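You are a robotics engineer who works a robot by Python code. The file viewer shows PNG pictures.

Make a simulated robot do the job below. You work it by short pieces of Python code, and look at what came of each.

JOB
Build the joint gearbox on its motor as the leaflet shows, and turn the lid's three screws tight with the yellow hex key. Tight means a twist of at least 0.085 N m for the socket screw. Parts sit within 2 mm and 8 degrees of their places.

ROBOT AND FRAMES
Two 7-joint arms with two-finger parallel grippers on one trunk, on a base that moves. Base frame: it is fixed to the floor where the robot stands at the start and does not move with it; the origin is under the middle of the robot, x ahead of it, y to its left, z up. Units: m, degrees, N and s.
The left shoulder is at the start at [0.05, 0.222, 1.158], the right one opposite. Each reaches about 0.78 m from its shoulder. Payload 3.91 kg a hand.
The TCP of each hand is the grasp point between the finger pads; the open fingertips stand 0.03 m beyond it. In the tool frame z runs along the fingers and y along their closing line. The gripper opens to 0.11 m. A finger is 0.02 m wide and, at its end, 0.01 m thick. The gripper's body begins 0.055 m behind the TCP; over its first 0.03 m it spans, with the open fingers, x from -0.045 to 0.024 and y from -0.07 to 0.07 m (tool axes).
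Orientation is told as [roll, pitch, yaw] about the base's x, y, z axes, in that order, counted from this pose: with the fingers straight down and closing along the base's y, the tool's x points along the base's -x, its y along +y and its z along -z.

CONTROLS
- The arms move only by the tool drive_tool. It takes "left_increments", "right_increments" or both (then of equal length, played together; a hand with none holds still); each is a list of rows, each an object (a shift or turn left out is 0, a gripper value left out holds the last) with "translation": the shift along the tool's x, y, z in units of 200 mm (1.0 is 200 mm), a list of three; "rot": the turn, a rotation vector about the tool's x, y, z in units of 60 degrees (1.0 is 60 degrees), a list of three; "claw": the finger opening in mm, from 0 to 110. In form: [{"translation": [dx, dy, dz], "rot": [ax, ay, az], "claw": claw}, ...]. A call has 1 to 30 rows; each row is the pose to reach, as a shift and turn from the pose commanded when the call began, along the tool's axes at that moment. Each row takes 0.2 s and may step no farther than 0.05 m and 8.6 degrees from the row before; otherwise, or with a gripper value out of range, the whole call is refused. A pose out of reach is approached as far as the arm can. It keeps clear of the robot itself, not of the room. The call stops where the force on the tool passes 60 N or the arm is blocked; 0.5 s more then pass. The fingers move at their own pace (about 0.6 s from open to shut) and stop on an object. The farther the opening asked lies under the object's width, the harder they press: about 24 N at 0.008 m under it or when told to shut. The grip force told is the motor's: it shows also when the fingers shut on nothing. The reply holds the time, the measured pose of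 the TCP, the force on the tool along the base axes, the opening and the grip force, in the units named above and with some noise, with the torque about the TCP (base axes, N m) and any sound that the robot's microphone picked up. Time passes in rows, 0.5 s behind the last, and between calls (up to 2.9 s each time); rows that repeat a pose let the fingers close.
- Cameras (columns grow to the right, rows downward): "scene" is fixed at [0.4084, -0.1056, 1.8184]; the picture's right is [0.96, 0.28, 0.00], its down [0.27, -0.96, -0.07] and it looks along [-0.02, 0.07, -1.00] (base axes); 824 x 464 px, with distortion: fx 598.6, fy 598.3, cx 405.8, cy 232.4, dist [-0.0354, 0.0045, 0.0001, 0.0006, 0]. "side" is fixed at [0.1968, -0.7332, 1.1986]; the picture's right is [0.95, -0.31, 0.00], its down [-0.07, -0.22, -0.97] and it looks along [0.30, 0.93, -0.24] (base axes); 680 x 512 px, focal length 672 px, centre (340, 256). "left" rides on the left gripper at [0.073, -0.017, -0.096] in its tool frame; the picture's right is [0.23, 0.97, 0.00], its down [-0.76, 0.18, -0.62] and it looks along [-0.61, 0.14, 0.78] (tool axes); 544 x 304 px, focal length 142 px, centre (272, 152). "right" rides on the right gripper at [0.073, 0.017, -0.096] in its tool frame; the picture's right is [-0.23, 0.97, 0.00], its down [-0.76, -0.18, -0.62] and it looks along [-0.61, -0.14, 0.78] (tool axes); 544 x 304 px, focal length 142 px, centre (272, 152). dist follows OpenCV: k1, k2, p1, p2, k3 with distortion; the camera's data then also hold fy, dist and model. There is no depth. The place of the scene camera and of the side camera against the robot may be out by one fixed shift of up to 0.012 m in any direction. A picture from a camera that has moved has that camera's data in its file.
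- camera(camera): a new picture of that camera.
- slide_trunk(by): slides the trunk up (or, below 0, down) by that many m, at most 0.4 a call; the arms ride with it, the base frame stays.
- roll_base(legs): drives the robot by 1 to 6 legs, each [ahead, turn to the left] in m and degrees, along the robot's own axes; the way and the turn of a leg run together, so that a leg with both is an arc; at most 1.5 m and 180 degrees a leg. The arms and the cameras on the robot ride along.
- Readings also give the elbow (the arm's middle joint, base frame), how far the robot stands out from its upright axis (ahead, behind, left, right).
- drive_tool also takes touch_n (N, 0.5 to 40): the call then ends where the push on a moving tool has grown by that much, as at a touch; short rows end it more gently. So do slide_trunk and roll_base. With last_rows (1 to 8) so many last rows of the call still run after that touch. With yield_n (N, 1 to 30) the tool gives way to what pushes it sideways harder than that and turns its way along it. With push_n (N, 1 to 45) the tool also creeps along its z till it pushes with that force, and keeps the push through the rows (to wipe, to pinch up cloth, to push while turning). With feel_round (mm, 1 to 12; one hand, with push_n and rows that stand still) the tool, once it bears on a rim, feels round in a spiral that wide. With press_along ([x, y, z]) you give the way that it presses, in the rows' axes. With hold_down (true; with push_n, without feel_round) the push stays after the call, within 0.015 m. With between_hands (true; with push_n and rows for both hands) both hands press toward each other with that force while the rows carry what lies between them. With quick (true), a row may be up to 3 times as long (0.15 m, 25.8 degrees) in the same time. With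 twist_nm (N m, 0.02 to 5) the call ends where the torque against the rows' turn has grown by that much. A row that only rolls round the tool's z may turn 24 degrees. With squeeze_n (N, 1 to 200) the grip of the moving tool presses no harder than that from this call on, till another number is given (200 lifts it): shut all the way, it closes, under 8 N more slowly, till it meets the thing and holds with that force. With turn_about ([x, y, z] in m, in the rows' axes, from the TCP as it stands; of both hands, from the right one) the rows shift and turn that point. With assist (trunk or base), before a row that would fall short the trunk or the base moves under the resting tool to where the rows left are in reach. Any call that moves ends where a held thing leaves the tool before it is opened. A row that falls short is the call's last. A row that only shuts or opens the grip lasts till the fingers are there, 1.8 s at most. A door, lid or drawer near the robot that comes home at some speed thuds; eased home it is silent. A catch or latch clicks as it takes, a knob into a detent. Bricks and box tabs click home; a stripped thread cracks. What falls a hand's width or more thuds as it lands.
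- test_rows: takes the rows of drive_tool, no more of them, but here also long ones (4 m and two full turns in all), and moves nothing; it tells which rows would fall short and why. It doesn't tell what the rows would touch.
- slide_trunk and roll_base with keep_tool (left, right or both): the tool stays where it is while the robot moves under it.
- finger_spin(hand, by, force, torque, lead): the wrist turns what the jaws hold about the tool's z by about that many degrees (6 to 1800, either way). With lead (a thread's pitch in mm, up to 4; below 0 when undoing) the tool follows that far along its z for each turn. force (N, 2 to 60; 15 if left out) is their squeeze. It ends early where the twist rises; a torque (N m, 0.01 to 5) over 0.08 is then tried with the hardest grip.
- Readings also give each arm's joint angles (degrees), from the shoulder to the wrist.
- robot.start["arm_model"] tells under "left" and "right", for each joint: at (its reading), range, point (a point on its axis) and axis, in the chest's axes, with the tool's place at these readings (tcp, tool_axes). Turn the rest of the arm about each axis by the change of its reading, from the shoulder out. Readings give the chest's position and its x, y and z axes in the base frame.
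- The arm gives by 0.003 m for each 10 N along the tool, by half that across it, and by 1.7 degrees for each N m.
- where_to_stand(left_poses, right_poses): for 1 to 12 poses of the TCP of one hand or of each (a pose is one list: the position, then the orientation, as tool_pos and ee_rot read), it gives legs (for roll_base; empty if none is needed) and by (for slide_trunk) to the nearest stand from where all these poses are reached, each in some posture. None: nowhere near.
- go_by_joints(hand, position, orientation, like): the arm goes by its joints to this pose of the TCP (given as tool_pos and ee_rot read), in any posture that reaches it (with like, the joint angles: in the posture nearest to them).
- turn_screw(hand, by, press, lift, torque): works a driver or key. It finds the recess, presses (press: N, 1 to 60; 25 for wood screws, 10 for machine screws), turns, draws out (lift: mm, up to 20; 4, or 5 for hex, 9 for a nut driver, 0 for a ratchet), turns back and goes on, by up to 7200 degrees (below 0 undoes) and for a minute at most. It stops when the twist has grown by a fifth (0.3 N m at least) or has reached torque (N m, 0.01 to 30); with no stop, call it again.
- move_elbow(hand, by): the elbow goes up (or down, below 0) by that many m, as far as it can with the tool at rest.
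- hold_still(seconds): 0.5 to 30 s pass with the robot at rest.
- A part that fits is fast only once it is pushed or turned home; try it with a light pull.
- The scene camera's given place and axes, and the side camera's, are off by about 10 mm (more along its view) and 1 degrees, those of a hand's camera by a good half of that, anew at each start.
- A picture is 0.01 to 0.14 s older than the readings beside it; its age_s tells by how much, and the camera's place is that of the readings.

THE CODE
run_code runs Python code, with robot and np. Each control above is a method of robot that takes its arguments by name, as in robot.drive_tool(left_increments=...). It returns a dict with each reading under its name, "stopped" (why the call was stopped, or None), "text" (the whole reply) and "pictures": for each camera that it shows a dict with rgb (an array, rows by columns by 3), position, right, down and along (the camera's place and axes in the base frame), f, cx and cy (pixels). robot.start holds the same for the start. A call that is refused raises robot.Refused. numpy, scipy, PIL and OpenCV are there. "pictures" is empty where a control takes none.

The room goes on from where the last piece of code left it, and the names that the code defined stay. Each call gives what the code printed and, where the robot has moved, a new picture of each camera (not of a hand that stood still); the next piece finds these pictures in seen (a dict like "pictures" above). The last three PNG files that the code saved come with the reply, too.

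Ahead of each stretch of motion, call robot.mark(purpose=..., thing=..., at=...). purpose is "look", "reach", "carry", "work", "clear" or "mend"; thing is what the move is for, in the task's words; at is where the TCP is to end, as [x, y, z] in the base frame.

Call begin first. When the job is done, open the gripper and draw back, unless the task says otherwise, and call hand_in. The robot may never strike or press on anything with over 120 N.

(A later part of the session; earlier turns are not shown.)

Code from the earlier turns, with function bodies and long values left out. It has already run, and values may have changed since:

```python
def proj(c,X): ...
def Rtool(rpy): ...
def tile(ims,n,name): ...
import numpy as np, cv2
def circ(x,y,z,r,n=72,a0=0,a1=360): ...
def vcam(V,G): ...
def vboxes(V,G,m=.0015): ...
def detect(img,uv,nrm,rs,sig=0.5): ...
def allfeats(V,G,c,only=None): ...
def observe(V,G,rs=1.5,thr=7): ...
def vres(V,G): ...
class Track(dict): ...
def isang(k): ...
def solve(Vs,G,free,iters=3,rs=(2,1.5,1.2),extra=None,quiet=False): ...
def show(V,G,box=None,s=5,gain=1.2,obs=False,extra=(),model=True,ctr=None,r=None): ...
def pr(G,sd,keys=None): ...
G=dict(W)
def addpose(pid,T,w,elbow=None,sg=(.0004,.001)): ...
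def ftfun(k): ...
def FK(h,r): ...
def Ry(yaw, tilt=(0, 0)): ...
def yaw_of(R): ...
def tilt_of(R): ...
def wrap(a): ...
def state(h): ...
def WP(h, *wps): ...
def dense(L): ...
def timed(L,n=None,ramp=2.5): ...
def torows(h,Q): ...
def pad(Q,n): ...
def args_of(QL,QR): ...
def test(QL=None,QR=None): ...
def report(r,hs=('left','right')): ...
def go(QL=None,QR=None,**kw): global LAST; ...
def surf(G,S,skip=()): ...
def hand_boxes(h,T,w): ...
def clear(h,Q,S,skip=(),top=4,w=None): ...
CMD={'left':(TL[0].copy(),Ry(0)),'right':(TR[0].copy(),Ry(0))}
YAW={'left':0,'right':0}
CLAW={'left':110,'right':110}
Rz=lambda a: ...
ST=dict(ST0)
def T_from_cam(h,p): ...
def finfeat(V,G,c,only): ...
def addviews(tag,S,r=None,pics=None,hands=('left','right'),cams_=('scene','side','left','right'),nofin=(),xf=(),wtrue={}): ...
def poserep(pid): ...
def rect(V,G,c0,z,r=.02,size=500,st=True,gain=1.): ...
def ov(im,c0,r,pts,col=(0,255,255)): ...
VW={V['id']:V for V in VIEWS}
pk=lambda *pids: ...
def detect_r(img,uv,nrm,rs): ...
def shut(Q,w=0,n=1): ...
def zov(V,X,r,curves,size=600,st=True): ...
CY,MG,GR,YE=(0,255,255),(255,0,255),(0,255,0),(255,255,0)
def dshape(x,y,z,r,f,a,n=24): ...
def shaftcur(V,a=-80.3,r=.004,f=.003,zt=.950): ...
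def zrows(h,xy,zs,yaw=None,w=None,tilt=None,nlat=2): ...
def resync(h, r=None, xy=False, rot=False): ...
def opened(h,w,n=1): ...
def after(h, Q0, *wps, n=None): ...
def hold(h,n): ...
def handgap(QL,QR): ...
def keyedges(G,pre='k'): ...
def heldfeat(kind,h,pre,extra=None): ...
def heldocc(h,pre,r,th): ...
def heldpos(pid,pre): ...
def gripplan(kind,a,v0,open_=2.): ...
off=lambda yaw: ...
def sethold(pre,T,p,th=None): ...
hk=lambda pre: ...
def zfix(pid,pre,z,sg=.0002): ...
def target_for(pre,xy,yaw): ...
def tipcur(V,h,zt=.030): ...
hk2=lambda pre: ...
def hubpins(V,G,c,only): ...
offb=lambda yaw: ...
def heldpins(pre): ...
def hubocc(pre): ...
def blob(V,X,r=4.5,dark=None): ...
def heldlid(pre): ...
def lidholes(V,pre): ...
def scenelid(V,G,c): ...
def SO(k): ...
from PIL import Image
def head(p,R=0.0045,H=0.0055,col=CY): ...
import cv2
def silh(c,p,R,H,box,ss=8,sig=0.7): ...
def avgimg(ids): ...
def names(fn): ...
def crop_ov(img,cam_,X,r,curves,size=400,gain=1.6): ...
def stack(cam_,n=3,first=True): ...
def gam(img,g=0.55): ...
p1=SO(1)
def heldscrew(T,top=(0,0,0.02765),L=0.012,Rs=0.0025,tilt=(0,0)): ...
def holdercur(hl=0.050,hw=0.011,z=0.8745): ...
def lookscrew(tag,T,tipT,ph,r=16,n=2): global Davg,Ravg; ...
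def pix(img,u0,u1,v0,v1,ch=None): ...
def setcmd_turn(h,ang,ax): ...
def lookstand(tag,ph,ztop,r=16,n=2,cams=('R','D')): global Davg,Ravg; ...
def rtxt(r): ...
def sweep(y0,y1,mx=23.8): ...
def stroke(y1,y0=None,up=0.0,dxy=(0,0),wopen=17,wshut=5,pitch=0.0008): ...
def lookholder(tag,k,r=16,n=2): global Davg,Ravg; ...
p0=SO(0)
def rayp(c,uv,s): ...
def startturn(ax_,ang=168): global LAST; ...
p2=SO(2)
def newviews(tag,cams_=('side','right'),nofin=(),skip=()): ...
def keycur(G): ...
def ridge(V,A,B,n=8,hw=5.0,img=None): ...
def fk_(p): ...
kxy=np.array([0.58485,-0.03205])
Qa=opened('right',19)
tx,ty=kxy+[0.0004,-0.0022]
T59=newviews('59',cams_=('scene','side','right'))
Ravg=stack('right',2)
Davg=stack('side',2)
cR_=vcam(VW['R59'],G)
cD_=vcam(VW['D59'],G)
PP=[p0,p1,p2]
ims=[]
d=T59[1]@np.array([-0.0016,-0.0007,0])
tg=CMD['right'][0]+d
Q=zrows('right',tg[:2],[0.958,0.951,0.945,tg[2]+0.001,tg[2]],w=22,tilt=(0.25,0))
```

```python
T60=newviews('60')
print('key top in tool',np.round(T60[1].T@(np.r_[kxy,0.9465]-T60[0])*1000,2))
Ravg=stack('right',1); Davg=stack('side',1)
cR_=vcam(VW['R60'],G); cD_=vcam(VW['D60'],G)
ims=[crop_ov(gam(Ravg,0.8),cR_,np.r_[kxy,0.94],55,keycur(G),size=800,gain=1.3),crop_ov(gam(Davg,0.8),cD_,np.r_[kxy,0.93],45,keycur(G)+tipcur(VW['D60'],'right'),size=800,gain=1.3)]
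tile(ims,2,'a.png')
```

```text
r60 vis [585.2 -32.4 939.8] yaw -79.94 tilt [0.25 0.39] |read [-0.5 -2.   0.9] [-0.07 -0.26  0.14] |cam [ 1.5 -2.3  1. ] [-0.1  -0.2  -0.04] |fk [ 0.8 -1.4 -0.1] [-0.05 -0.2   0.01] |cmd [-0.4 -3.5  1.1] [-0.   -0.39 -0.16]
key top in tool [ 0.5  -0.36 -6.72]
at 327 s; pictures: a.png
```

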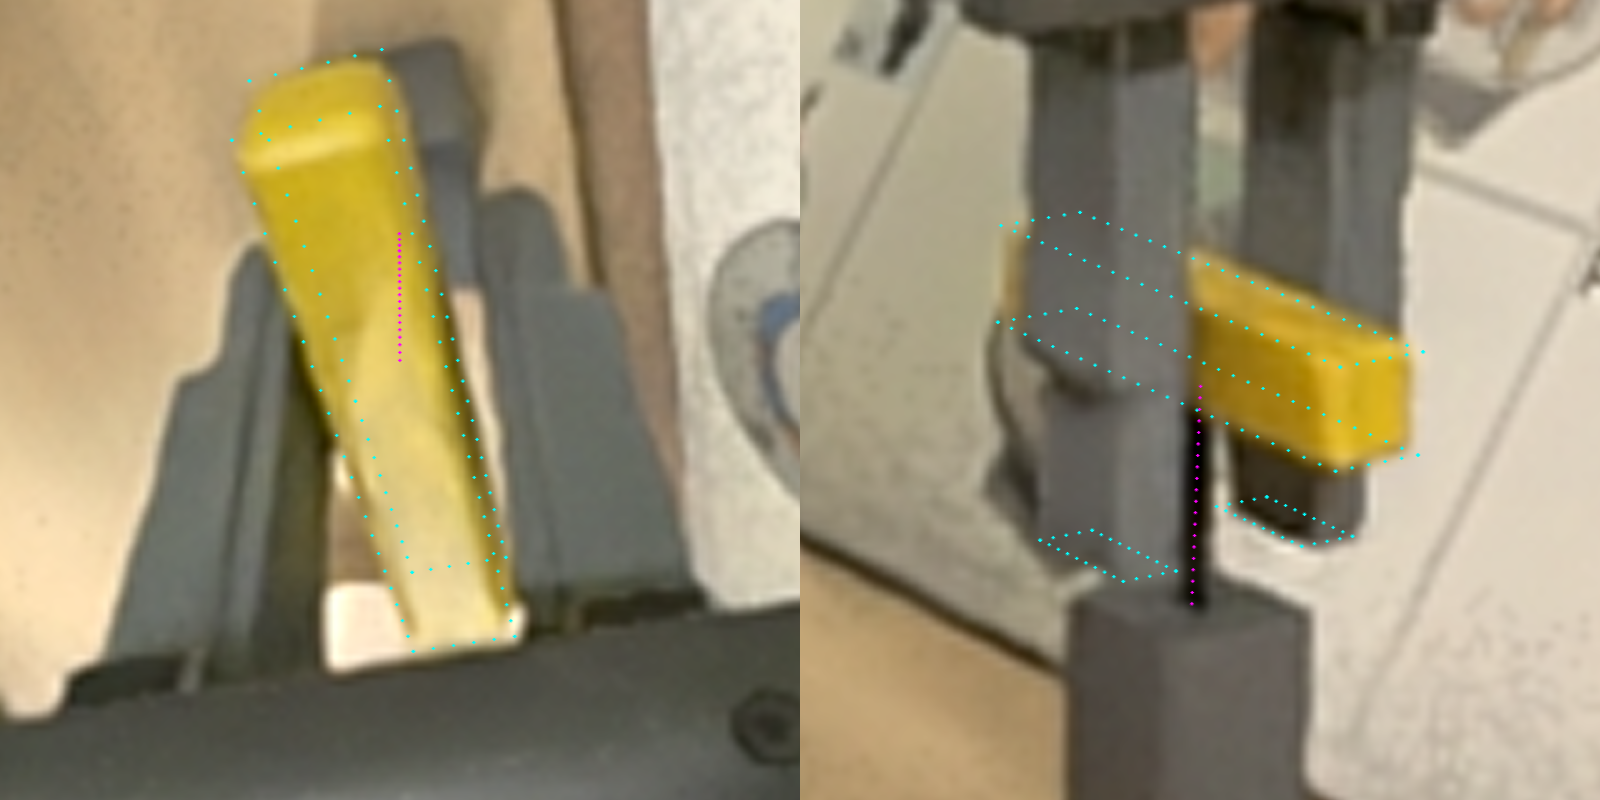

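```python
r=go(None,shut(hold('right',1),0)[-1:],squeeze_n=200)
KEYCMD=state('right').copy()
if 0.012<r['right_width']<0.016 and np.linalg.norm(r['right_force'])<8:
    robot.mark(purpose='carry',thing='yellow hex key',at=[float(p0[0]),float(p0[1]),1.04])
    s0=state('right')
    Qa=zrows('right',s0[:2],s0[2]+np.array([0.003,0.010,0.021,0.034,0.047]))
    tx,ty=p0+[0.0003,-0.0025]
    Q=after('right',Qa,dict(z=1.058,r=0.02),dict(p=(tx,ty,1.056),tilt=(0,0),r=0.012),dict(z=1.050),n=10)
    print(np.round(Q,4)); print(test(None,Q)['text'])
    r=go(None,Q)
```

```text
t 327.8 stopped: None
right pos [ 0.5848 -0.0344  0.9407] rpy [-0.1, 0.2, -79.8] F [0.7, 0.5, -0.9] M [-0.01, -0.01, -0.01] w 0.0153 g 24.0 | meas-cmd [-0.   1.5 -0.1] [-0.07  0.13  0.3 ] fk-cmd [ 1.2  1.7 -1.4] q [86.1, -1.6, -92.7, 35.9, -90.0, 85.4, -62.5]
  > right joints allow a turn about the tool's z of: [230.0, -110.0]
[[  0.5848  -0.0359   0.9438 -80.1      0.25    -0.       0.    ]
 [  0.5848  -0.0359   0.9508 -80.1      0.25    -0.       0.    ]
 [  0.5848  -0.0359   0.9618 -80.1      0.25    -0.       0.    ]
 [  0.5848  -0.0359   0.9748 -80.1      0.25    -0.       0.    ]
 [  0.5848  -0.0359   0.9878 -80.1      0.25    -0.       0.    ]
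 [  0.5848  -0.0359   0.9916 -80.1      0.25     0.       0.    ]
 [  0.5848  -0.0359   1.0029 -80.1      0.25     0.       0.    ]
 [  0.5848  -0.0359   1.0206 -80.1      0.25     0.       0.    ]
 [  0.5848  -0.0359   1.0392 -80.1      0.2499   0.       0.    ]
 [  0.5785  -0.0312   1.0551 -80.1      0.2231   0.       0.    ]
 [  0.5638  -0.0203   1.0573 -80.1      0.1614   0.       0.    ]
 [  0.5489  -0.0092   1.0568 -80.1      0.0986   0.       0.    ]
 [  0.5348   0.0014   1.0563 -80.1      0.0389   0.       0.    ]
 [  0.5264   0.0076   1.0534 -80.1      0.0036   0.       0.    ]
 [  0.5256   0.0083   1.05   -80.1      0.       0.       0.    ]]
every row is in reach
every row is in reach
t 331.3 stopped: None
right pos [0.5249 0.011  1.049 ] rpy [-0.2, 0.2, -79.9] F [0.2, -0.3, -0.8] M [0.04, 0.0, -0.01] w 0.0153 g 23.8 | meas-cmd [-0.7  2.7 -1. ] [0.16 0.23 0.2 ] fk-cmd [ 1.  2. -2.] q [96.7, 2.2, -88.2, 57.0, -85.3, 95.4, -44.9]
  > right joints allow a turn about the tool's z of: [220.0, -120.0]
at 331 s; pictures: scene, right, side
```

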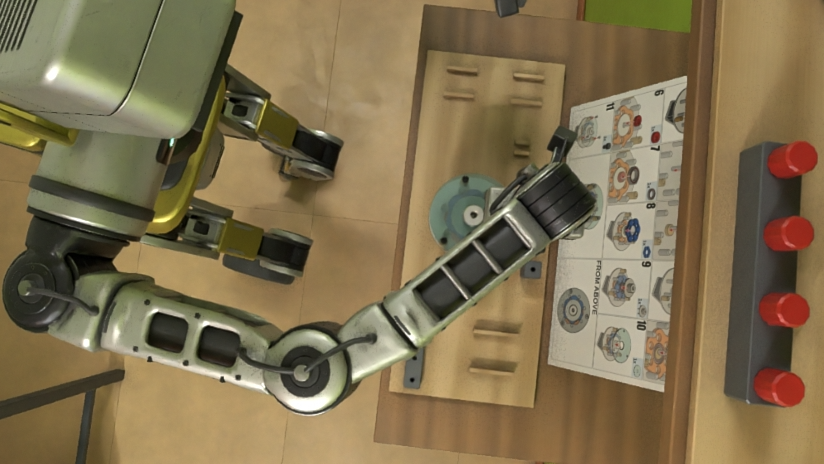

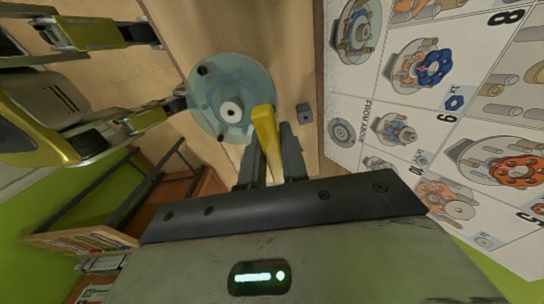

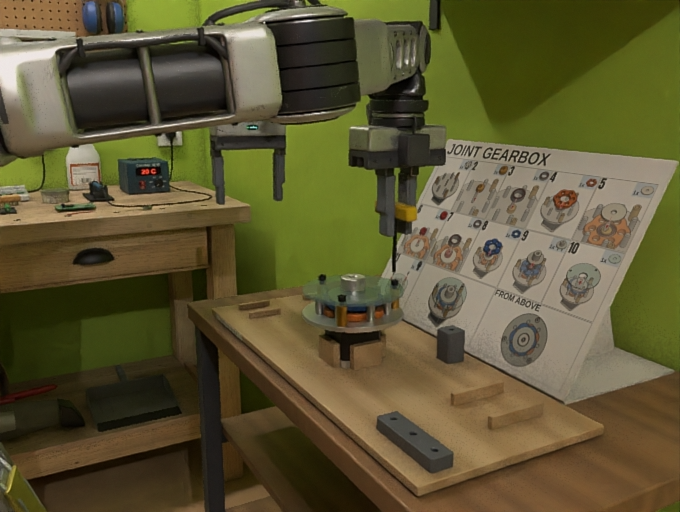

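```python
def heldkey_skip(tag):
    pass
T61=newviews('61',nofin=())
Davg=stack('side',2); cD_=vcam(VW['D61'],G)
def keyline(T,L=0.082,off=(0.0004,0,0)):
    return np.array([T[0]+T[1]@(np.array(off)+[0,0,s]) for s in np.linspace(0.008,L,25)])
def lookkey(tag,T,ph,L=0.082,off=(0.0004,0,0),r=34):
    cD_=vcam(VW['D'+tag],G); kl=keyline(T,L,off)
    cur=[(kl,YE),(circ(*ph,0.9585,0.0045,n=30),CY)]
    X=np.r_[ph,0.985]
    ims=[crop_ov(gam(Davg,0.8),cD_,X,r,[],size=800,gain=1.4),crop_ov(gam(Davg,0.8),cD_,X,r,cur+tipcur(VW['D'+tag],'right'),size=800,gain=1.4)]
    tile(ims,2,'a.png')
    _,o=ridge(VW['D'+tag],kl[10],kl[-2],n=10,img=Davg)
    for z,q,nn,w in o:
        s=np.interp(z,kl[::-1,2],np.arange(25)[::-1]); X=kl[0]+(kl[-1]-kl[0])*s/24
        print(round(z,4),'du',np.round((q-proj(cD_,X[None])[0])[0],2),'w',round(w,1),end=' | ')
    print('\ntip',np.round(kl[-1]*1000,2),'tip-screw',np.round((kl[-1]-np.r_[ph,0.9585])*1000,2),'px',np.round(proj(cD_,kl[-1:])[0]-0.5,2),'screw px',np.round(proj(cD_,np.r_[ph,0.9585][None])[0]-0.5,2))
lookkey('61',T61,p0)
pix(Davg,387,402,266,287,1)
Image.fromarray(show(VW['R61'],G,s=4,box=(150,20,400,200),obs=True)).save('b.png')
```

```text
r61 vis [ 525.7   12.7 1047.7] yaw -79.81 tilt [0.2  0.25] |read [-0.8 -1.7  1.3] [-0.04 -0.02 -0.09] |cam [ 1.3 -2.5  0.2] [-0.21 -0.12 -0.22] |fk [ 0.8 -2.5  0.2] [-0.12 -0.07 -0.16] |cmd [-0.2 -4.5  2.3] [-0.2  -0.25 -0.29]
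1.0089 du 0.45 w 3.9 | 1.0045 du 0.45 w 3.9 | 1.0 du 0.2 w 3.8 | 0.9955 du 0.15 w 4.1 | 0.9911 du -0.15 w 3.7 | 0.9866 du -0.2 w 3.8 | 0.9822 du 0.0 w 4.2 | 0.9777 du -0.1 w 3.6 | 0.9733 du 0.05 w 3.5 | 0.9688 du 0.0 w 3.2 | 
tip [525.28  13.42 965.74] tip-screw [0.03 2.64 7.24] px [393.34 273.5 ] screw px [394.03 279.58]
    387 388 389 390 391 392 393 394 395 396 397 398 399 400 401
266 157 157 148 152 159  62   4  13  60 152 151 145 141 141 142
267 156 153 147 157 160  60   2  11  60 154 151 145 142 142 141
268 153 147 149 158 159  60   2   9  60 157 151 145 140 141 142
269 149 144 149 157 159  65   7   8  62 157 149 144 140 141 141
270 143 144 150 158 159  72  12   7  63 150 146 143 142 141 141
271 140 149 152 155 146  77  29  34  90 151 146 143 143 142 142
272 142 149 152 153 158 132  79  83 123 148 145 144 142 140 142
273 146 150 152 154 158 141  81 111 139 134 129 128 128 126 132
274 150 152 152 153 153 124  89 123 127 124 126 126 130 127 122
275 150 150 151 152 148 119 117 135 130 129 131 130 132 132 130
276 151 151 153 147 127 115 130 134 130 128 130 131 133 132 131
277 153 151 152 129  95 116 132 129 119 118 128 128 130 130 125
278 133 136 139 108  79 115 128 112  98 107 114 113 117 116 109
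279 122 119 102  84  64  78  82  67  53  77  93 104 105 103 102
280 127 118  99  85  43  35  34  35  26  34  52  82  98 110 104
281 122 108 108  96  36  11  21  24  23  17  27  72 101 109 110
282 119 102 108  97  36   6  14  19  22  18  26  73 104 106 113
283 107  98 107  96  37   8  11  16  21  19  28  66  94 112 120
284 102  95 101  90  44  15   9  15  20  20  37  77  80  90 115
285 107  99  99  86  65  40  24  29  35  40  57  86  76  82 104
286 109 105 101  81  72  56  44  43  48  64  87  92  76  83  85
at 331 s; pictures: a.png, b.png
```

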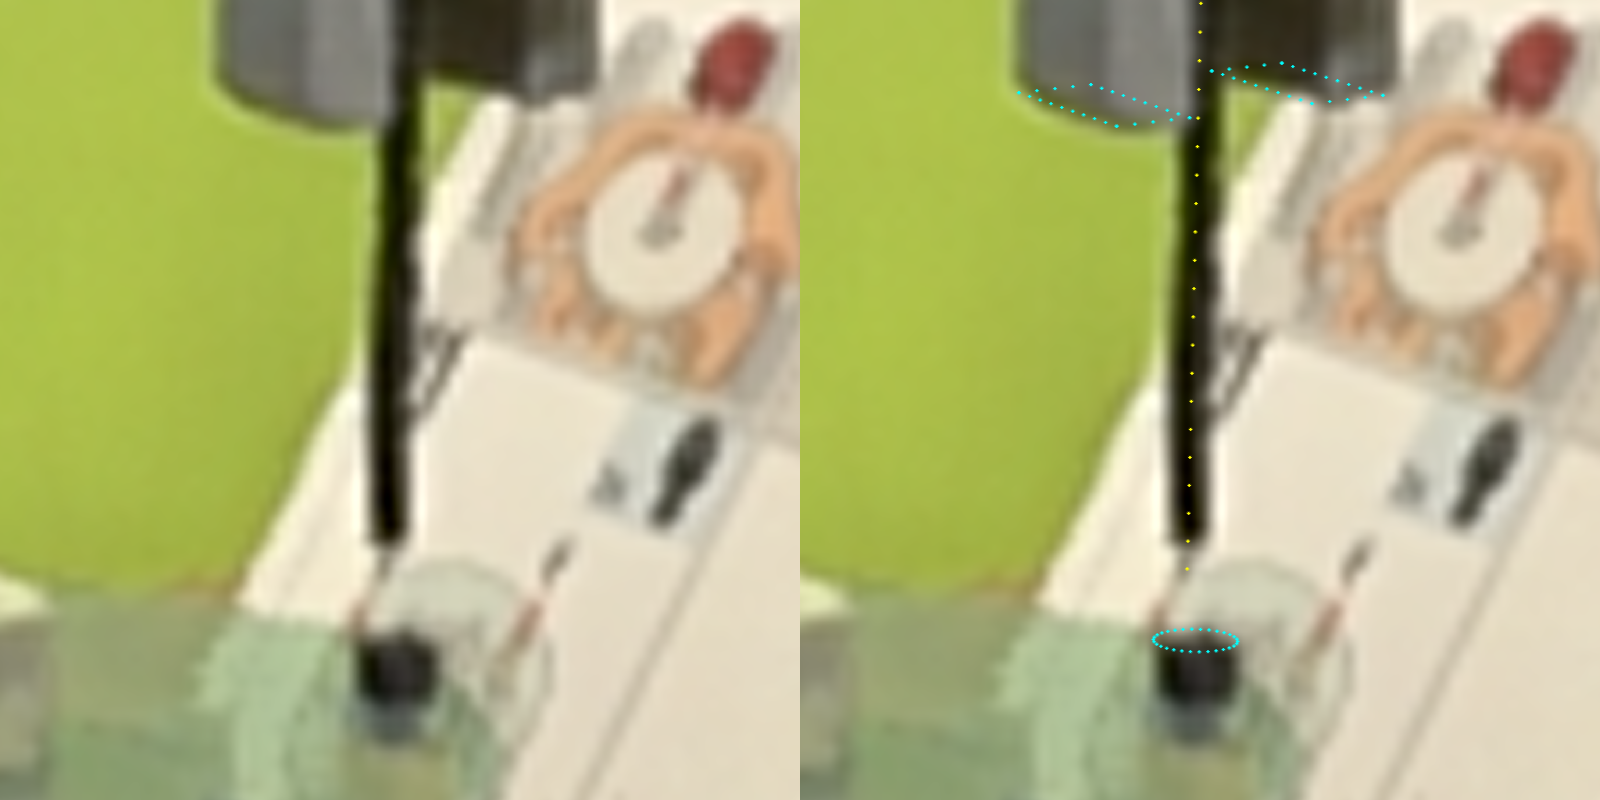

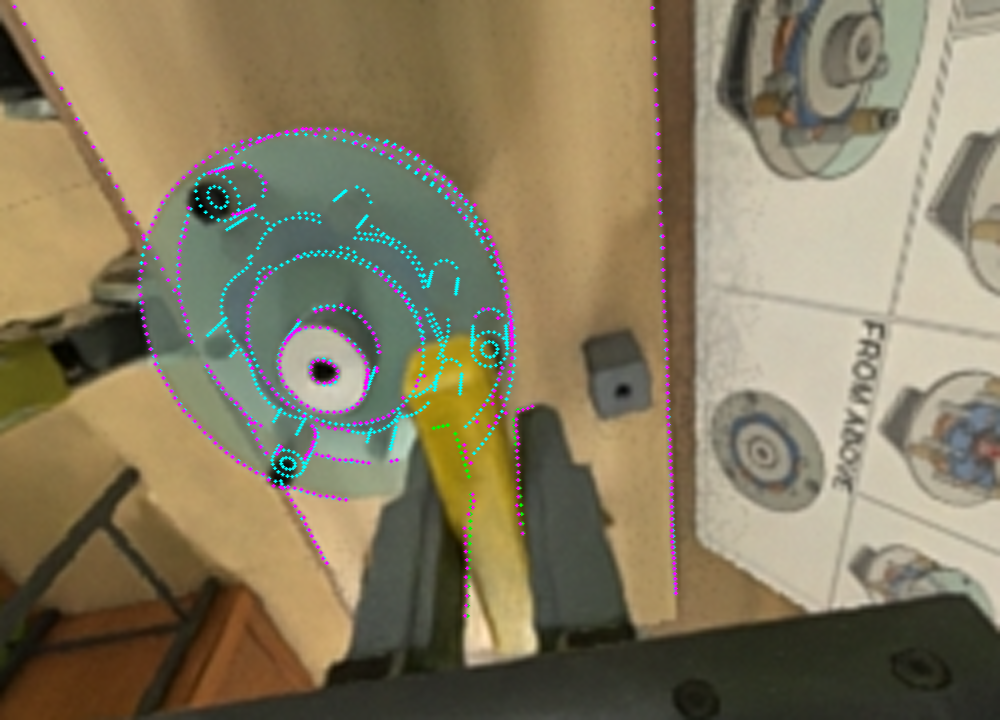

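```python
KL=0.0793
tg=CMD['right'][0]+[0.0002,-0.0012,-0.0045]
Q=zrows('right',tg[:2],[tg[2]+0.003,tg[2]+0.001,tg[2]],tilt=(-0.15,-0.2))
r=go(None,Q,touch_n=5)
```

```text
t 332.3 stopped: None
right pos [0.5271 0.0093 1.0447] rpy [-0.1, -0.4, -79.9] F [0.2, 0.9, -0.3] M [0.02, 0.02, -0.01] w 0.0153 g 24.1 | meas-cmd [ 1.3  2.2 -0.8] [-0.26  0.23  0.2 ] fk-cmd [ 1.4  1.5 -1.8] q [96.4, 2.3, -88.6, 57.2, -85.7, 95.2, -44.9]
  > right joints allow a turn about the tool's z of: [220.0, -120.0]
at 332 s; pictures: scene, right, side
```

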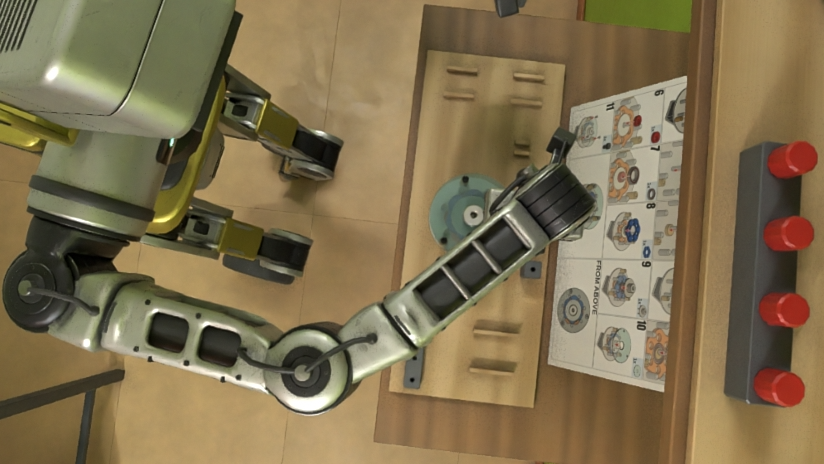

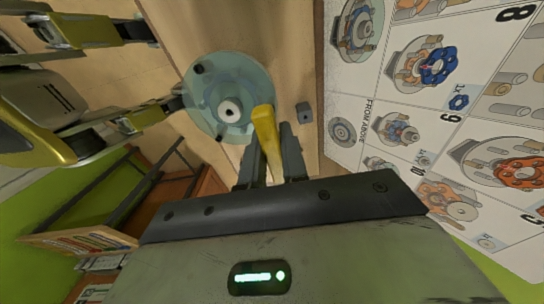

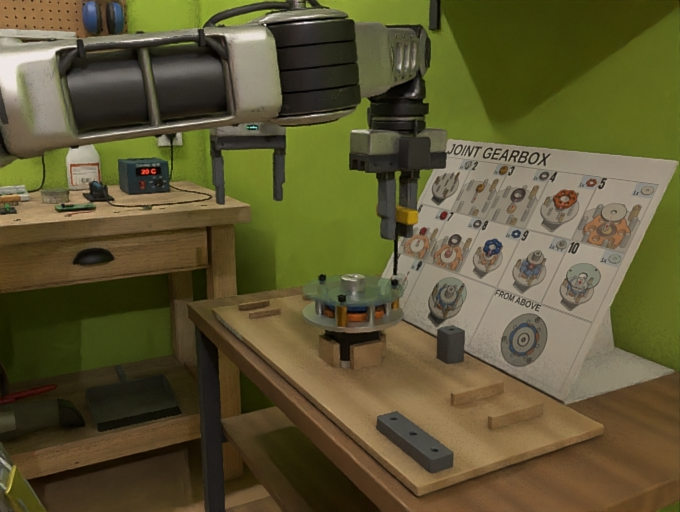

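```python
T62=newviews('62')
Davg=stack('side',1)
lookkey('62',T62,p0,L=KL)
pix(Davg,387,402,270,287,1)
```

```text
r62 vis [ 526.7   11.4 1043.8] yaw -79.84 tilt [-0.37  0.16] |read [ 0.4 -2.1  0.9] [-0.05 -0.13 -0.06] |cam [ 1.5 -3.3  0.9] [ 0.04 -0.16 -0.07] |fk [ 0.4 -2.9 -0.1] [-0.03 -0.11 -0.11] |cmd [-0.9 -4.4  1.7] [ 0.22 -0.36 -0.26]
1.0061 du 0.1 w 3.6 | 1.0018 du 0.1 w 3.6 | 0.9975 du 0.2 w 3.6 | 0.9932 du 0.15 w 3.3 | 0.9889 du 0.8 w 4.6 | 0.9846 du 0.15 w 3.7 | 0.9804 du 0.3 w 3.8 | 0.9761 du 0.05 w 3.5 | 0.9718 du -0.2 w 4.0 | 0.9675 du -0.4 w 3.4 | 
tip [526.39  11.33 964.51] tip-screw [1.14 0.55 6.01] px [394.78 274.79] screw px [394.03 279.58]
    387 388 389 390 391 392 393 394 395 396 397 398 399 400 401
270 143 141 150 149 152 158  61   8   9  39 118 148 142 142 142
271 139 148 151 150 153 157  60   7  10  52 144 150 142 144 143
272 143 150 151 150 153 159  62   6   8  58 148 150 142 141 142
273 148 150 151 151 157 153  63   6  15  63 118 132 127 127 134
274 150 152 153 154 157 127  58  26  26  47 100 125 131 127 122
275 150 152 154 157 151 123 116  97  93  96 123 129 133 133 131
276 152 154 156 152 130 118 138 138 135 131 133 133 134 133 131
277 153 153 154 130  95 118 134 131 119 116 128 129 131 130 125
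278 135 138 139 107  79 124 133 115  98 106 114 111 116 115 109
279 123 120 102  84  67  83  83  65  50  77  94 103 103 102 101
280 127 119  97  84  43  35  32  27  17  29  49  79  94 109 100
281 123 107 106  95  36  12  20  19  18  13  27  69  97 109 108
282 120 101 107  96  35   7  14  18  20  17  26  74 103 104 114
283 108  97 106  95  38   8  12  15  21  19  28  67  93 113 119
284 101  95 100  91  45  15   9  16  20  20  37  79  79  89 114
285 104 100  98  87  65  41  25  31  35  39  55  87  75  82 103
286 107 103 101  82  73  56  46  45  48  64  87  92  74  83  84
at 332 s; pictures: a.png
```

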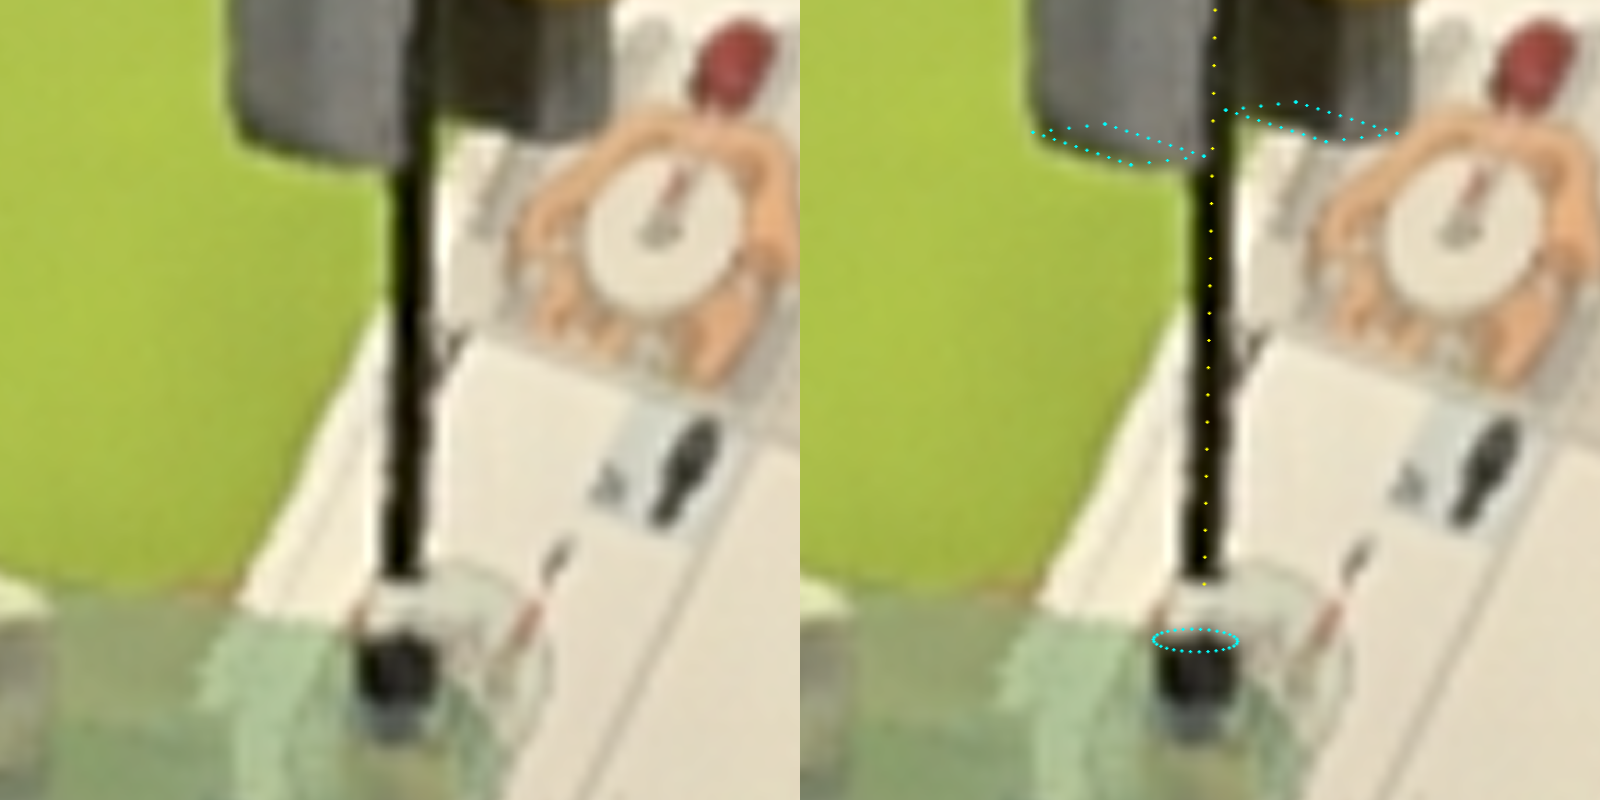

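```python
robot.mark(purpose='work',thing='lid screw by the key holder, with the yellow hex key',at=[float(p0[0]),float(p0[1]),1.035])
r=robot.turn_screw(hand='right',by=720,press=10,lift=5,torque=0.15)
LAST=r; rtxt(r)
```

```text
time_s: 350.1
right_tool_pos: [0.5229, 0.009, 1.0341]
right_ee_rot: [0.8, 0.2, -154.0]
right_force: [0.4, 0.2, 0.4]
right_torque: [-0.03, 0.0, 0.0]
right_width: 0.0153
right_grasp_force: 24.3
right_joint angles: [96.1, 2.9, -90.1, 59.4, -85.7, 93.5, 30.5]
trunk travel left (down, up): [-0.417, 0.066]
turned: 57.0
stopped: the twist has grown
at 350 s; pictures: scene, right, side
```

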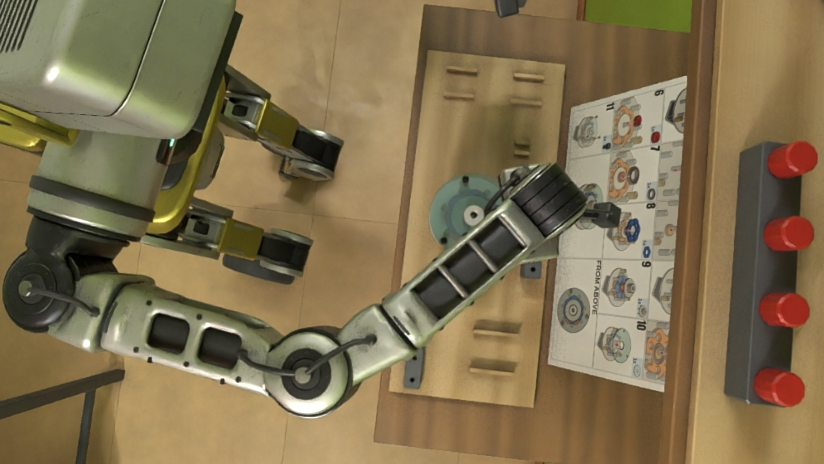

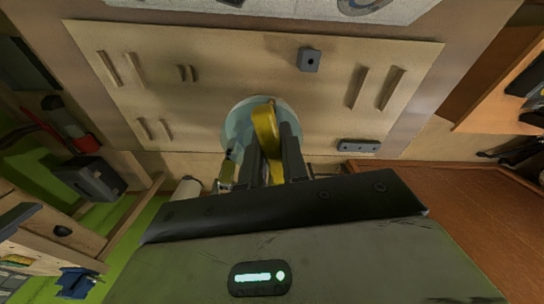

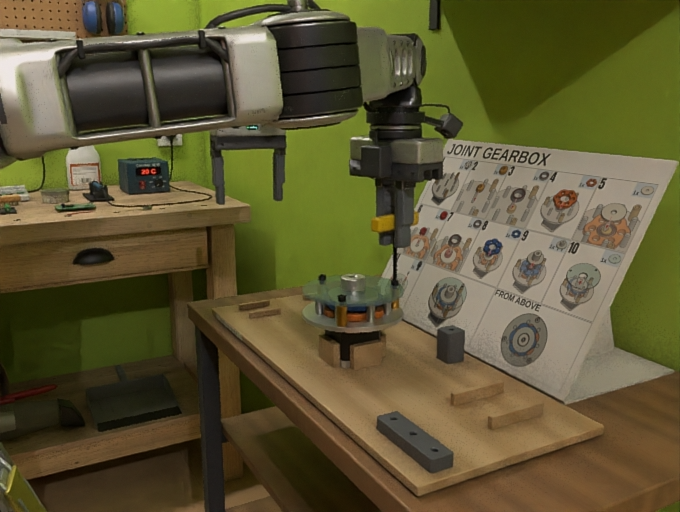

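```python
rows=[dict(rot=[0,0,a_/60]) for a_ in np.arange(1.2,25,1.2)]
r=robot.drive_tool(right_increments=rows,twist_nm=0.13)
LAST=r; rtxt(r)
```

```text
time_s: 351.1
right_tool_pos: [0.523, 0.0089, 1.0341]
right_ee_rot: [0.7, 0.2, -156.4]
right_force: [-0.2, -0.2, 0.2]
right_torque: [0.01, 0.03, 0.04]
right_width: 0.0153
right_grasp_force: 24.0
right_joint angles: [96.1, 3.0, -90.1, 59.4, -85.6, 93.4, 32.8]
right joints allow a turn about the tool's z of: [140.0, -200.0]
trunk travel left (down, up): [-0.417, 0.066]
stopped in row 3 (right hand): the torque grew by the amount asked; the commanded pose is now the measured one
at 351 s; pictures: scene, side
```

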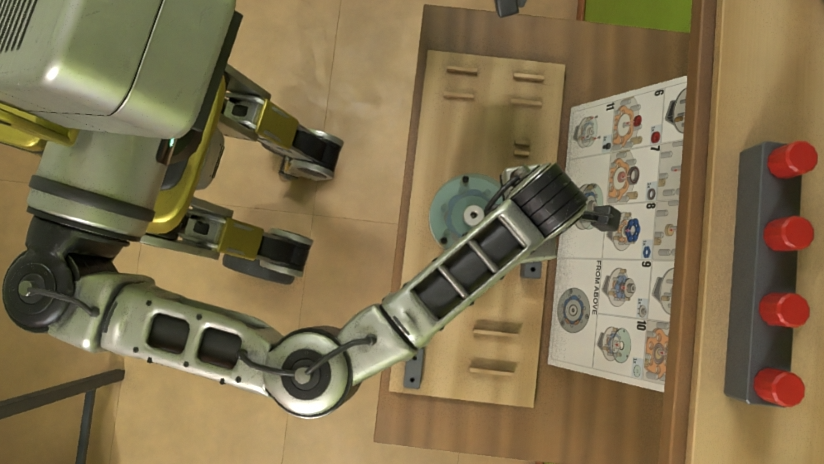

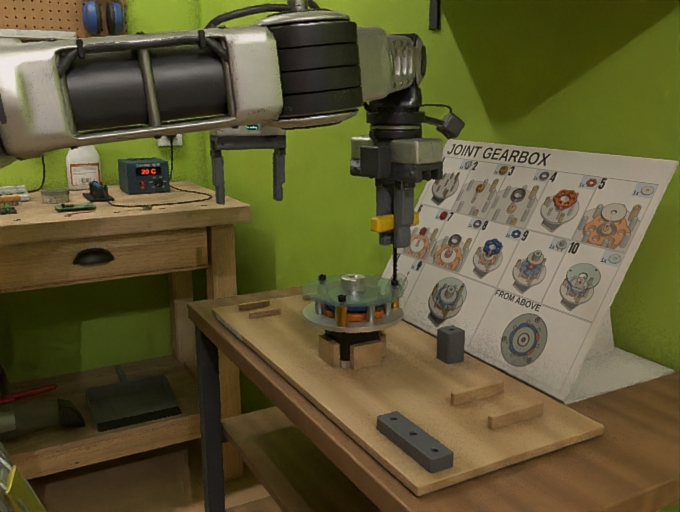

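```python
def fullsync(h='right',yawref=None):
    r=LAST; R=Rtool(r[h+'_ee_rot']); yw=yaw_of(R)
    ref=YAW[h] if yawref is None else yawref
    yw=ref+wrap(yw-ref)
    CMD[h]=(np.array(r[h+'_tool_pos'],float),R); YAW[h]=yw
    print('sync',np.round(state(h),4))
fullsync(yawref=-150); CLAW['right']=0.0
s0=state('right'); zax=CMD['right'][1][:,2]
robot.mark(purpose='carry',thing='yellow hex key',at=[float(p1[0]),float(p1[1]),1.044])
Qa=np.array([np.r_[s0[:3]-zax*d_,s0[3:]] for d_ in (0.002,0.006,0.011)])
# reading frame minus vision frame is about (0,-2,0.8) mm here
tx,ty=p1+[0.0000,0.0010]+[-0.0002,-0.0021]
Q=after('right',Qa,dict(z=1.057,yaw=s0[3]+4,r=0.008),dict(p=(tx,ty,1.057),yaw=-86,tilt=(0,0),r=0.012),dict(z=1.046,yaw=-80))
print(np.round(Q,4)); print(test(None,Q)['text']); print(min(handgap(np.tile(state('left'),(len(Q),1)),Q)))
Qt=np.tile(Q[-1],(14,1)); Qt[:,2]=1.035; Qt[:,3]=np.linspace(50,-260,14); print(handgap(np.tile(state('left'),(14,1)),Qt))
```

```text
sync [   0.523     0.0089    1.0341 -156.4012   -0.5614   -0.4635    0.    ]
[[   0.523     0.0089    1.0361 -156.4012   -0.5614   -0.4635    0.    ]
 [   0.523     0.009     1.0401 -156.4012   -0.5614   -0.4635    0.    ]
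 [   0.5229    0.009     1.0451 -156.4012   -0.5614   -0.4635    0.    ]
 [   0.5229    0.009     1.0495 -154.9168   -0.5613   -0.4634    0.    ]
 [   0.5203    0.0108    1.0559 -150.5218   -0.5423   -0.4478    0.    ]
 [   0.5126    0.016     1.057  -143.5947   -0.4869   -0.402     0.    ]
 [   0.5041    0.0218    1.057  -136.3185   -0.4254   -0.3512    0.    ]
 [   0.4956    0.0275    1.057  -129.0423   -0.3639   -0.3004    0.    ]
 [   0.4872    0.0333    1.057  -121.7661   -0.3024   -0.2496    0.    ]
 [   0.4787    0.0391    1.057  -114.4898   -0.2409   -0.1989    0.    ]
 [   0.4702    0.0448    1.057  -107.2136   -0.1793   -0.1481    0.    ]
 [   0.4617    0.0506    1.057   -99.9374   -0.1178   -0.0973    0.    ]
 [   0.4533    0.0563    1.0569  -92.6611   -0.0569   -0.047     0.    ]
 [   0.4472    0.0604    1.0537  -85.7631   -0.013    -0.0108    0.    ]
 [   0.4455    0.0616    1.0485  -81.4262   -0.0004   -0.0003    0.    ]
 [   0.4454    0.0616    1.046   -80.        0.        0.        0.    ]]
every row is in reach
every row is in reach
49
[60, 66, 80, 62, 48, 44, 51, 64, 60, 76, 70, 59, 67, 89]
at 351 s; pictures: scene, side
```

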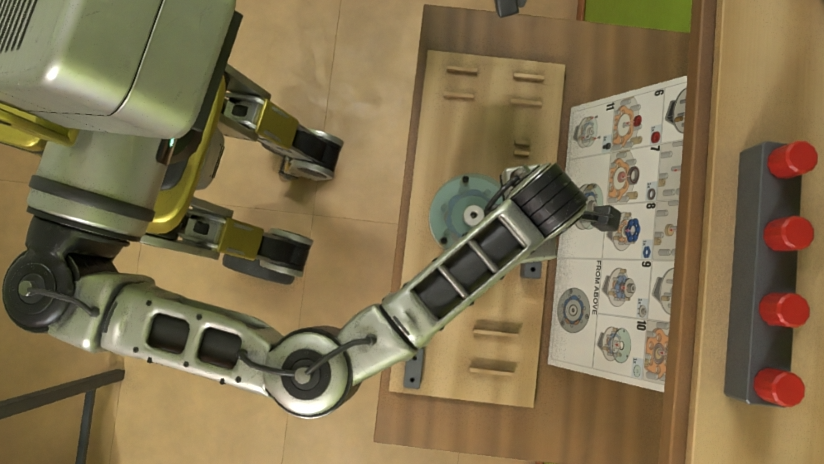

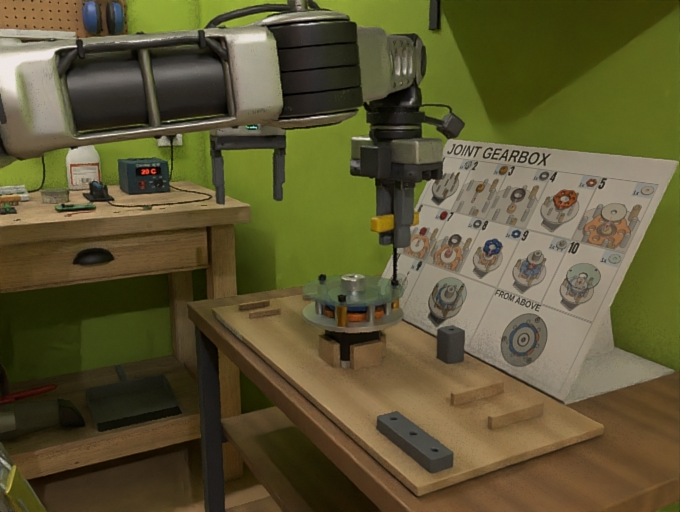

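```python
seen['right']=robot.camera(camera='right')['pictures']['right']
T63=newviews('63')
print('screw in tool',np.round(T63[1].T@(np.r_[p0+[0.0003,0.0005],0.955]-T63[0])*1000,2))
r=go(None,Q)
```

```text
r63 vis [ 524.8   11.1 1034.4] yaw -156.28 tilt [-0.64 -0.2 ] |read [-1.8 -2.2 -0.3] [ 0.08 -0.26 -0.12] |cam [-1.  -1.7 -0.8] [ 0.05 -0.36 -0.08] |fk [-0.5 -1.7 -0.4] [ 0.15 -0.34 -0.02] |cmd [-1.8 -2.2 -0.3] [ 0.08 -0.26 -0.12]
screw in tool [ 0.89 -0.83 79.44]
t 354.6 stopped: None
right pos [0.4445 0.0611 1.0486] rpy [0.1, 0.1, -79.7] F [-0.3, -0.2, 0.1] M [0.0, -0.01, -0.01] w 0.0153 g 23.9 | meas-cmd [-0.9 -0.5  2.6] [ 0.12 -0.08  0.3 ] fk-cmd [0.9 0.4 0.2] q [96.3, 1.1, -86.4, 74.4, -84.9, 95.1, -26.6]
  > right joints allow a turn about the tool's z of: [200.0, -140.0]
at 355 s; pictures: scene, right, side
```

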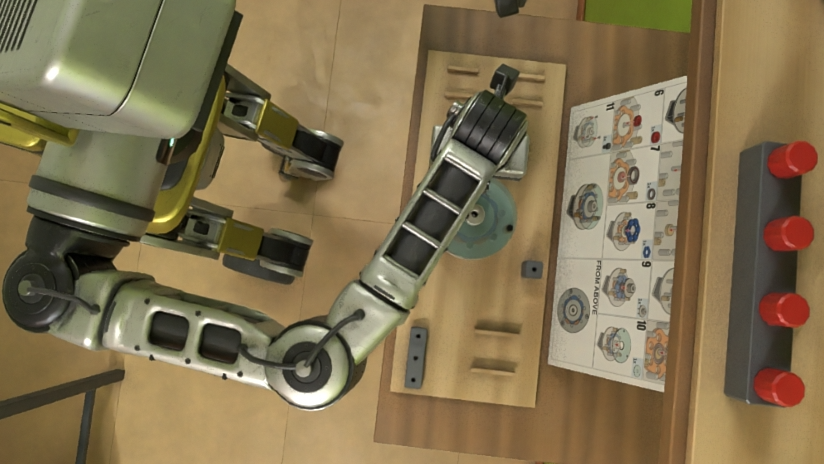

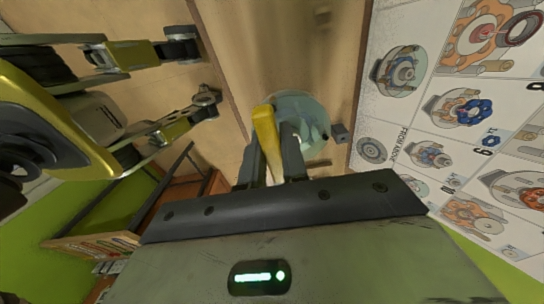

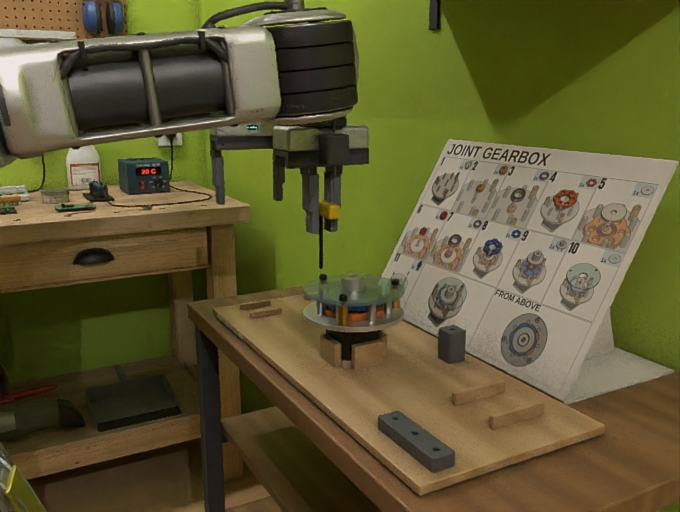

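```python
T64=newviews('64')
Davg=stack('side',1)
lookkey('64',T64,p1,L=KL)
pix(Davg,314,329,262,284,1)
```

```text
r64 vis [ 444.8   63.1 1047.2] yaw -79.81 tilt [0.08 0.17] |read [-0.3 -2.   1.4] [ 0.04 -0.25  0.11] |cam [ 1.6 -1.9 -0.3] [ 0.07 -0.29  0.05] |fk [ 1.5 -1.  -1. ] [ 0.08 -0.2   0.14] |cmd [ 0.6 -1.4 -1.2] [-0.08 -0.17 -0.19]
1.0095 du 0.35 w 3.7 | 1.0052 du 0.35 w 3.7 | 1.0009 du 0.35 w 3.5 | 0.9966 du 0.35 w 3.5 | 0.9924 du 0.35 w 3.3 | 0.9881 du 0.3 w 3.6 | 0.9838 du 0.25 w 3.7 | 0.9795 du 0.3 w 3.6 | 0.9752 du 0.25 w 3.7 | 0.9709 du 0.2 w 3.6 | 
tip [444.53  63.56 967.92] tip-screw [-1.09  0.82  9.42] px [320.32 267.52] screw px [321.37 274.66]
    314 315 316 317 318 319 320 321 322 323 324 325 326 327 328
262 117 117 116 118 115  51  11  11  42 106 120 117 118 118 119
263 116 116 116 120 121  51  11  12  44 113 123 118 118 119 118
264 115 116 116 123 123  49  11   9  43 114 120 117 117 118 118
265 117 116 116 121 121  49  14   9  46 116 121 118 117 118 118
266 117 116 117 122 121  50  21  13  48 117 121 117 116 118 117
267 118 117 117 121 118  58  14  13  55 115 120 117 117 119 119
268 117 116 117 119 124  94  51  55  95 119 118 118 117 119 119
269 118 118 117 118 121 119 105 112 120 119 119 117 118 118 119
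270 117 118 119 119 118 119 113 117 119 117 119 119 118 118 118
271 119 118 118 119 118 115 111 112 114 115 116 118 118 118 118
272 119 118 117 118 118 117 112 113 114 116 116 116 118 118 118
273 118 118 118 119 119 120 107  96  96 107 110 112 119 121 119
274 118 117 116 118 119 112  74  46  43  55  57  71 103 120 119
275 116 117 115 117 118  90  45  29  27  31  29  33  70 107 114
276 117 117 115 117 118  75  32  26  25  26  25  21  54  97 111
277 116 114 115 114 113  64  24  23  22  23  23  18  47  94 111
278 114 115 117 114 111  73  29  22  22  23  22  21  51  96 107
279 113 113 114 109 108  83  40  27  23  24  25  33  65 100 107
280 111 112 113 111 112  98  60  44  36  36  41  54  79 102 105
281 111 112 112 113 112 101  72  56  50  51  55  66  80  95 102
282 110 113 112 112 109  94  74  61  54  54  58  68  75  85  96
283 111 111 109 107 101  89  79  67  60  59  63  72  75  87  95
at 355 s; pictures: a.png
```

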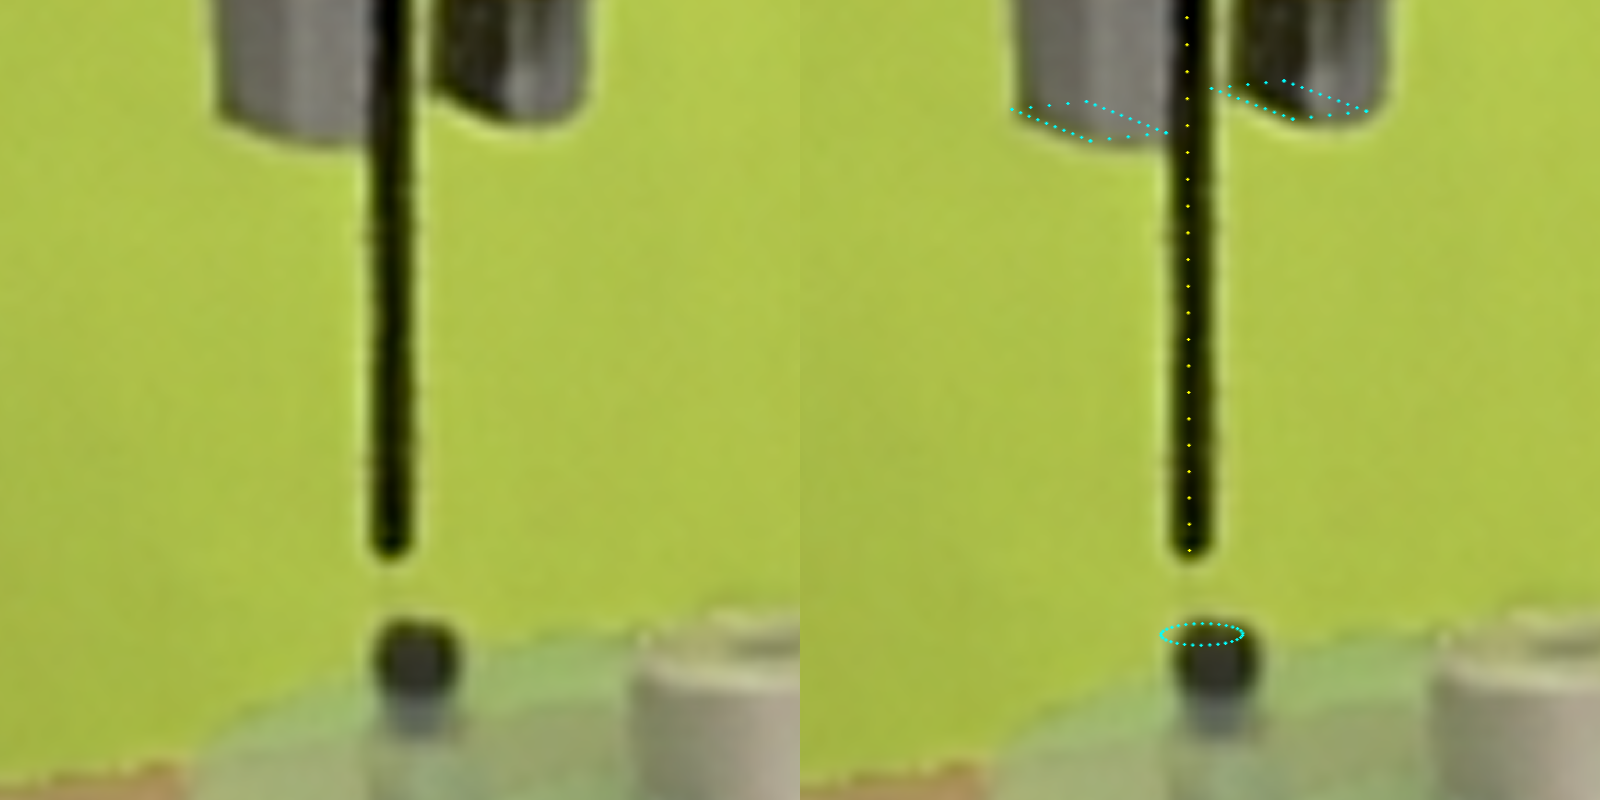

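```python
def shift(a,b,box):
    u0,v0,u1,v1=box
    A=a[v0:v1,u0:u1].astype(np.float32).mean(2); B=b[v0:v1,u0:u1].astype(np.float32).mean(2)
    M=np.eye(2,3,dtype=np.float32)
    try:
        cc,M=cv2.findTransformECC(A,B,M,cv2.MOTION_TRANSLATION,(3,100,1e-5),None,3)
        return np.round(M[:,2],2)
    except Exception as e: return 'x'
boxes={'holder':(370,405,460,475),'rails':(445,375,550,435),'block':(432,322,470,366),'cradle':(312,328,392,372),'farrails':(232,298,290,322),'corner':(560,405,615,445),'leaflet':(520,170,640,300),'bench':(20,200,200,290)}
for a,b in [('D61','D62'),('D62','D63'),('D63','D64'),('D0','D62')]:
    print(a,b,{k:tuple(shift(VW[a]['img'],VW[b]['img'],bx)) for k,bx in boxes.items()})
S_now=seen['scene']['rgb']; 
sb={'holder':(400,322,430,392),'rails':(468,315,525,380),'farrails':(440,60,550,110),'leaflet':(560,280,650,380),'table':(365,410,420,450)}
print({k:tuple(shift(VW['S55']['img'],S_now,bx)) for k,bx in sb.items() if k in('rails','farrails','leaflet')})
im=np.vstack([np.hstack([cv2.resize(VW[k]['img'][260:500,200:620],None,fx=2,fy=2,interpolation=cv2.INTER_CUBIC) for k in ('D63','D64')]),
 np.hstack([cv2.resize(np.clip(128+3*(VW[b]['img'].astype(float)-VW[a]['img']),0,255).astype(np.uint8)[260:500,200:620],None,fx=2,fy=2) for a,b in (('D62','D63'),('D63','D64'))])])
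Image.fromarray(im).save('a.png')
```

```text
D61 D62 {'holder': (np.float32(-0.01), np.float32(-0.01)), 'rails': (np.float32(-0.02), np.float32(0.01)), 'block': (np.float32(0.01), np.float32(0.02)), 'cradle': (np.float32(0.01), np.float32(0.02)), 'farrails': (np.float32(-0.03), np.float32(0.06)), 'corner': (np.float32(0.03), np.float32(0.04)), 'leaflet': (np.float32(-0.0), np.float32(0.01)), 'bench': (np.float32(0.02), np.float32(-0.03))}
D62 D63 {'holder': (np.float32(0.04), np.float32(-0.02)), 'rails': (np.float32(-0.05), np.float32(-0.07)), 'block': (np.float32(0.0), np.float32(-0.03)), 'cradle': (np.float32(-0.01), np.float32(-0.02)), 'farrails': (np.float32(-0.1), np.float32(0.05)), 'corner': (np.float32(-0.01), np.float32(-0.14)), 'leaflet': (np.float32(0.01), np.float32(-0.0)), 'bench': (np.float32(-0.0), np.float32(0.01))}
D63 D64 {'holder': (np.float32(1.47), np.float32(-0.66)), 'rails': (np.float32(0.39), np.float32(-0.15)), 'block': (np.float32(0.92), np.float32(-0.17)), 'cradle': (np.float32(1.1), np.float32(-0.43)), 'farrails': (np.float32(1.14), np.float32(-0.43)), 'corner': (np.float32(1.04), np.float32(-0.64)), 'leaflet': (np.float32(-0.03), np.float32(-0.02)), 'bench': (np.float32(0.0), np.float32(0.0))}
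D0 D62 {'holder': (np.float32(1.03), np.float32(0.72)), 'rails': (np.float32(0.63), np.float32(-0.41)), 'block': (np.float32(0.31), np.float32(0.35)), 'cradle': (np.float32(0.47), np.float32(0.12)), 'farrails': (np.float32(0.83), np.float32(-4.27)), 'corner': (np.float32(0.12), np.float32(0.07)), 'leaflet': (np.float32(0.01), np.float32(-0.0)), 'bench': (np.float32(-0.12), np.float32(0.03))}
{'rails': (np.float32(1.44), np.float32(-0.07)), 'farrails': ('x',), 'leaflet': (np.float32(0.01), np.float32(0.01))}
at 355 s; pictures: a.png
```

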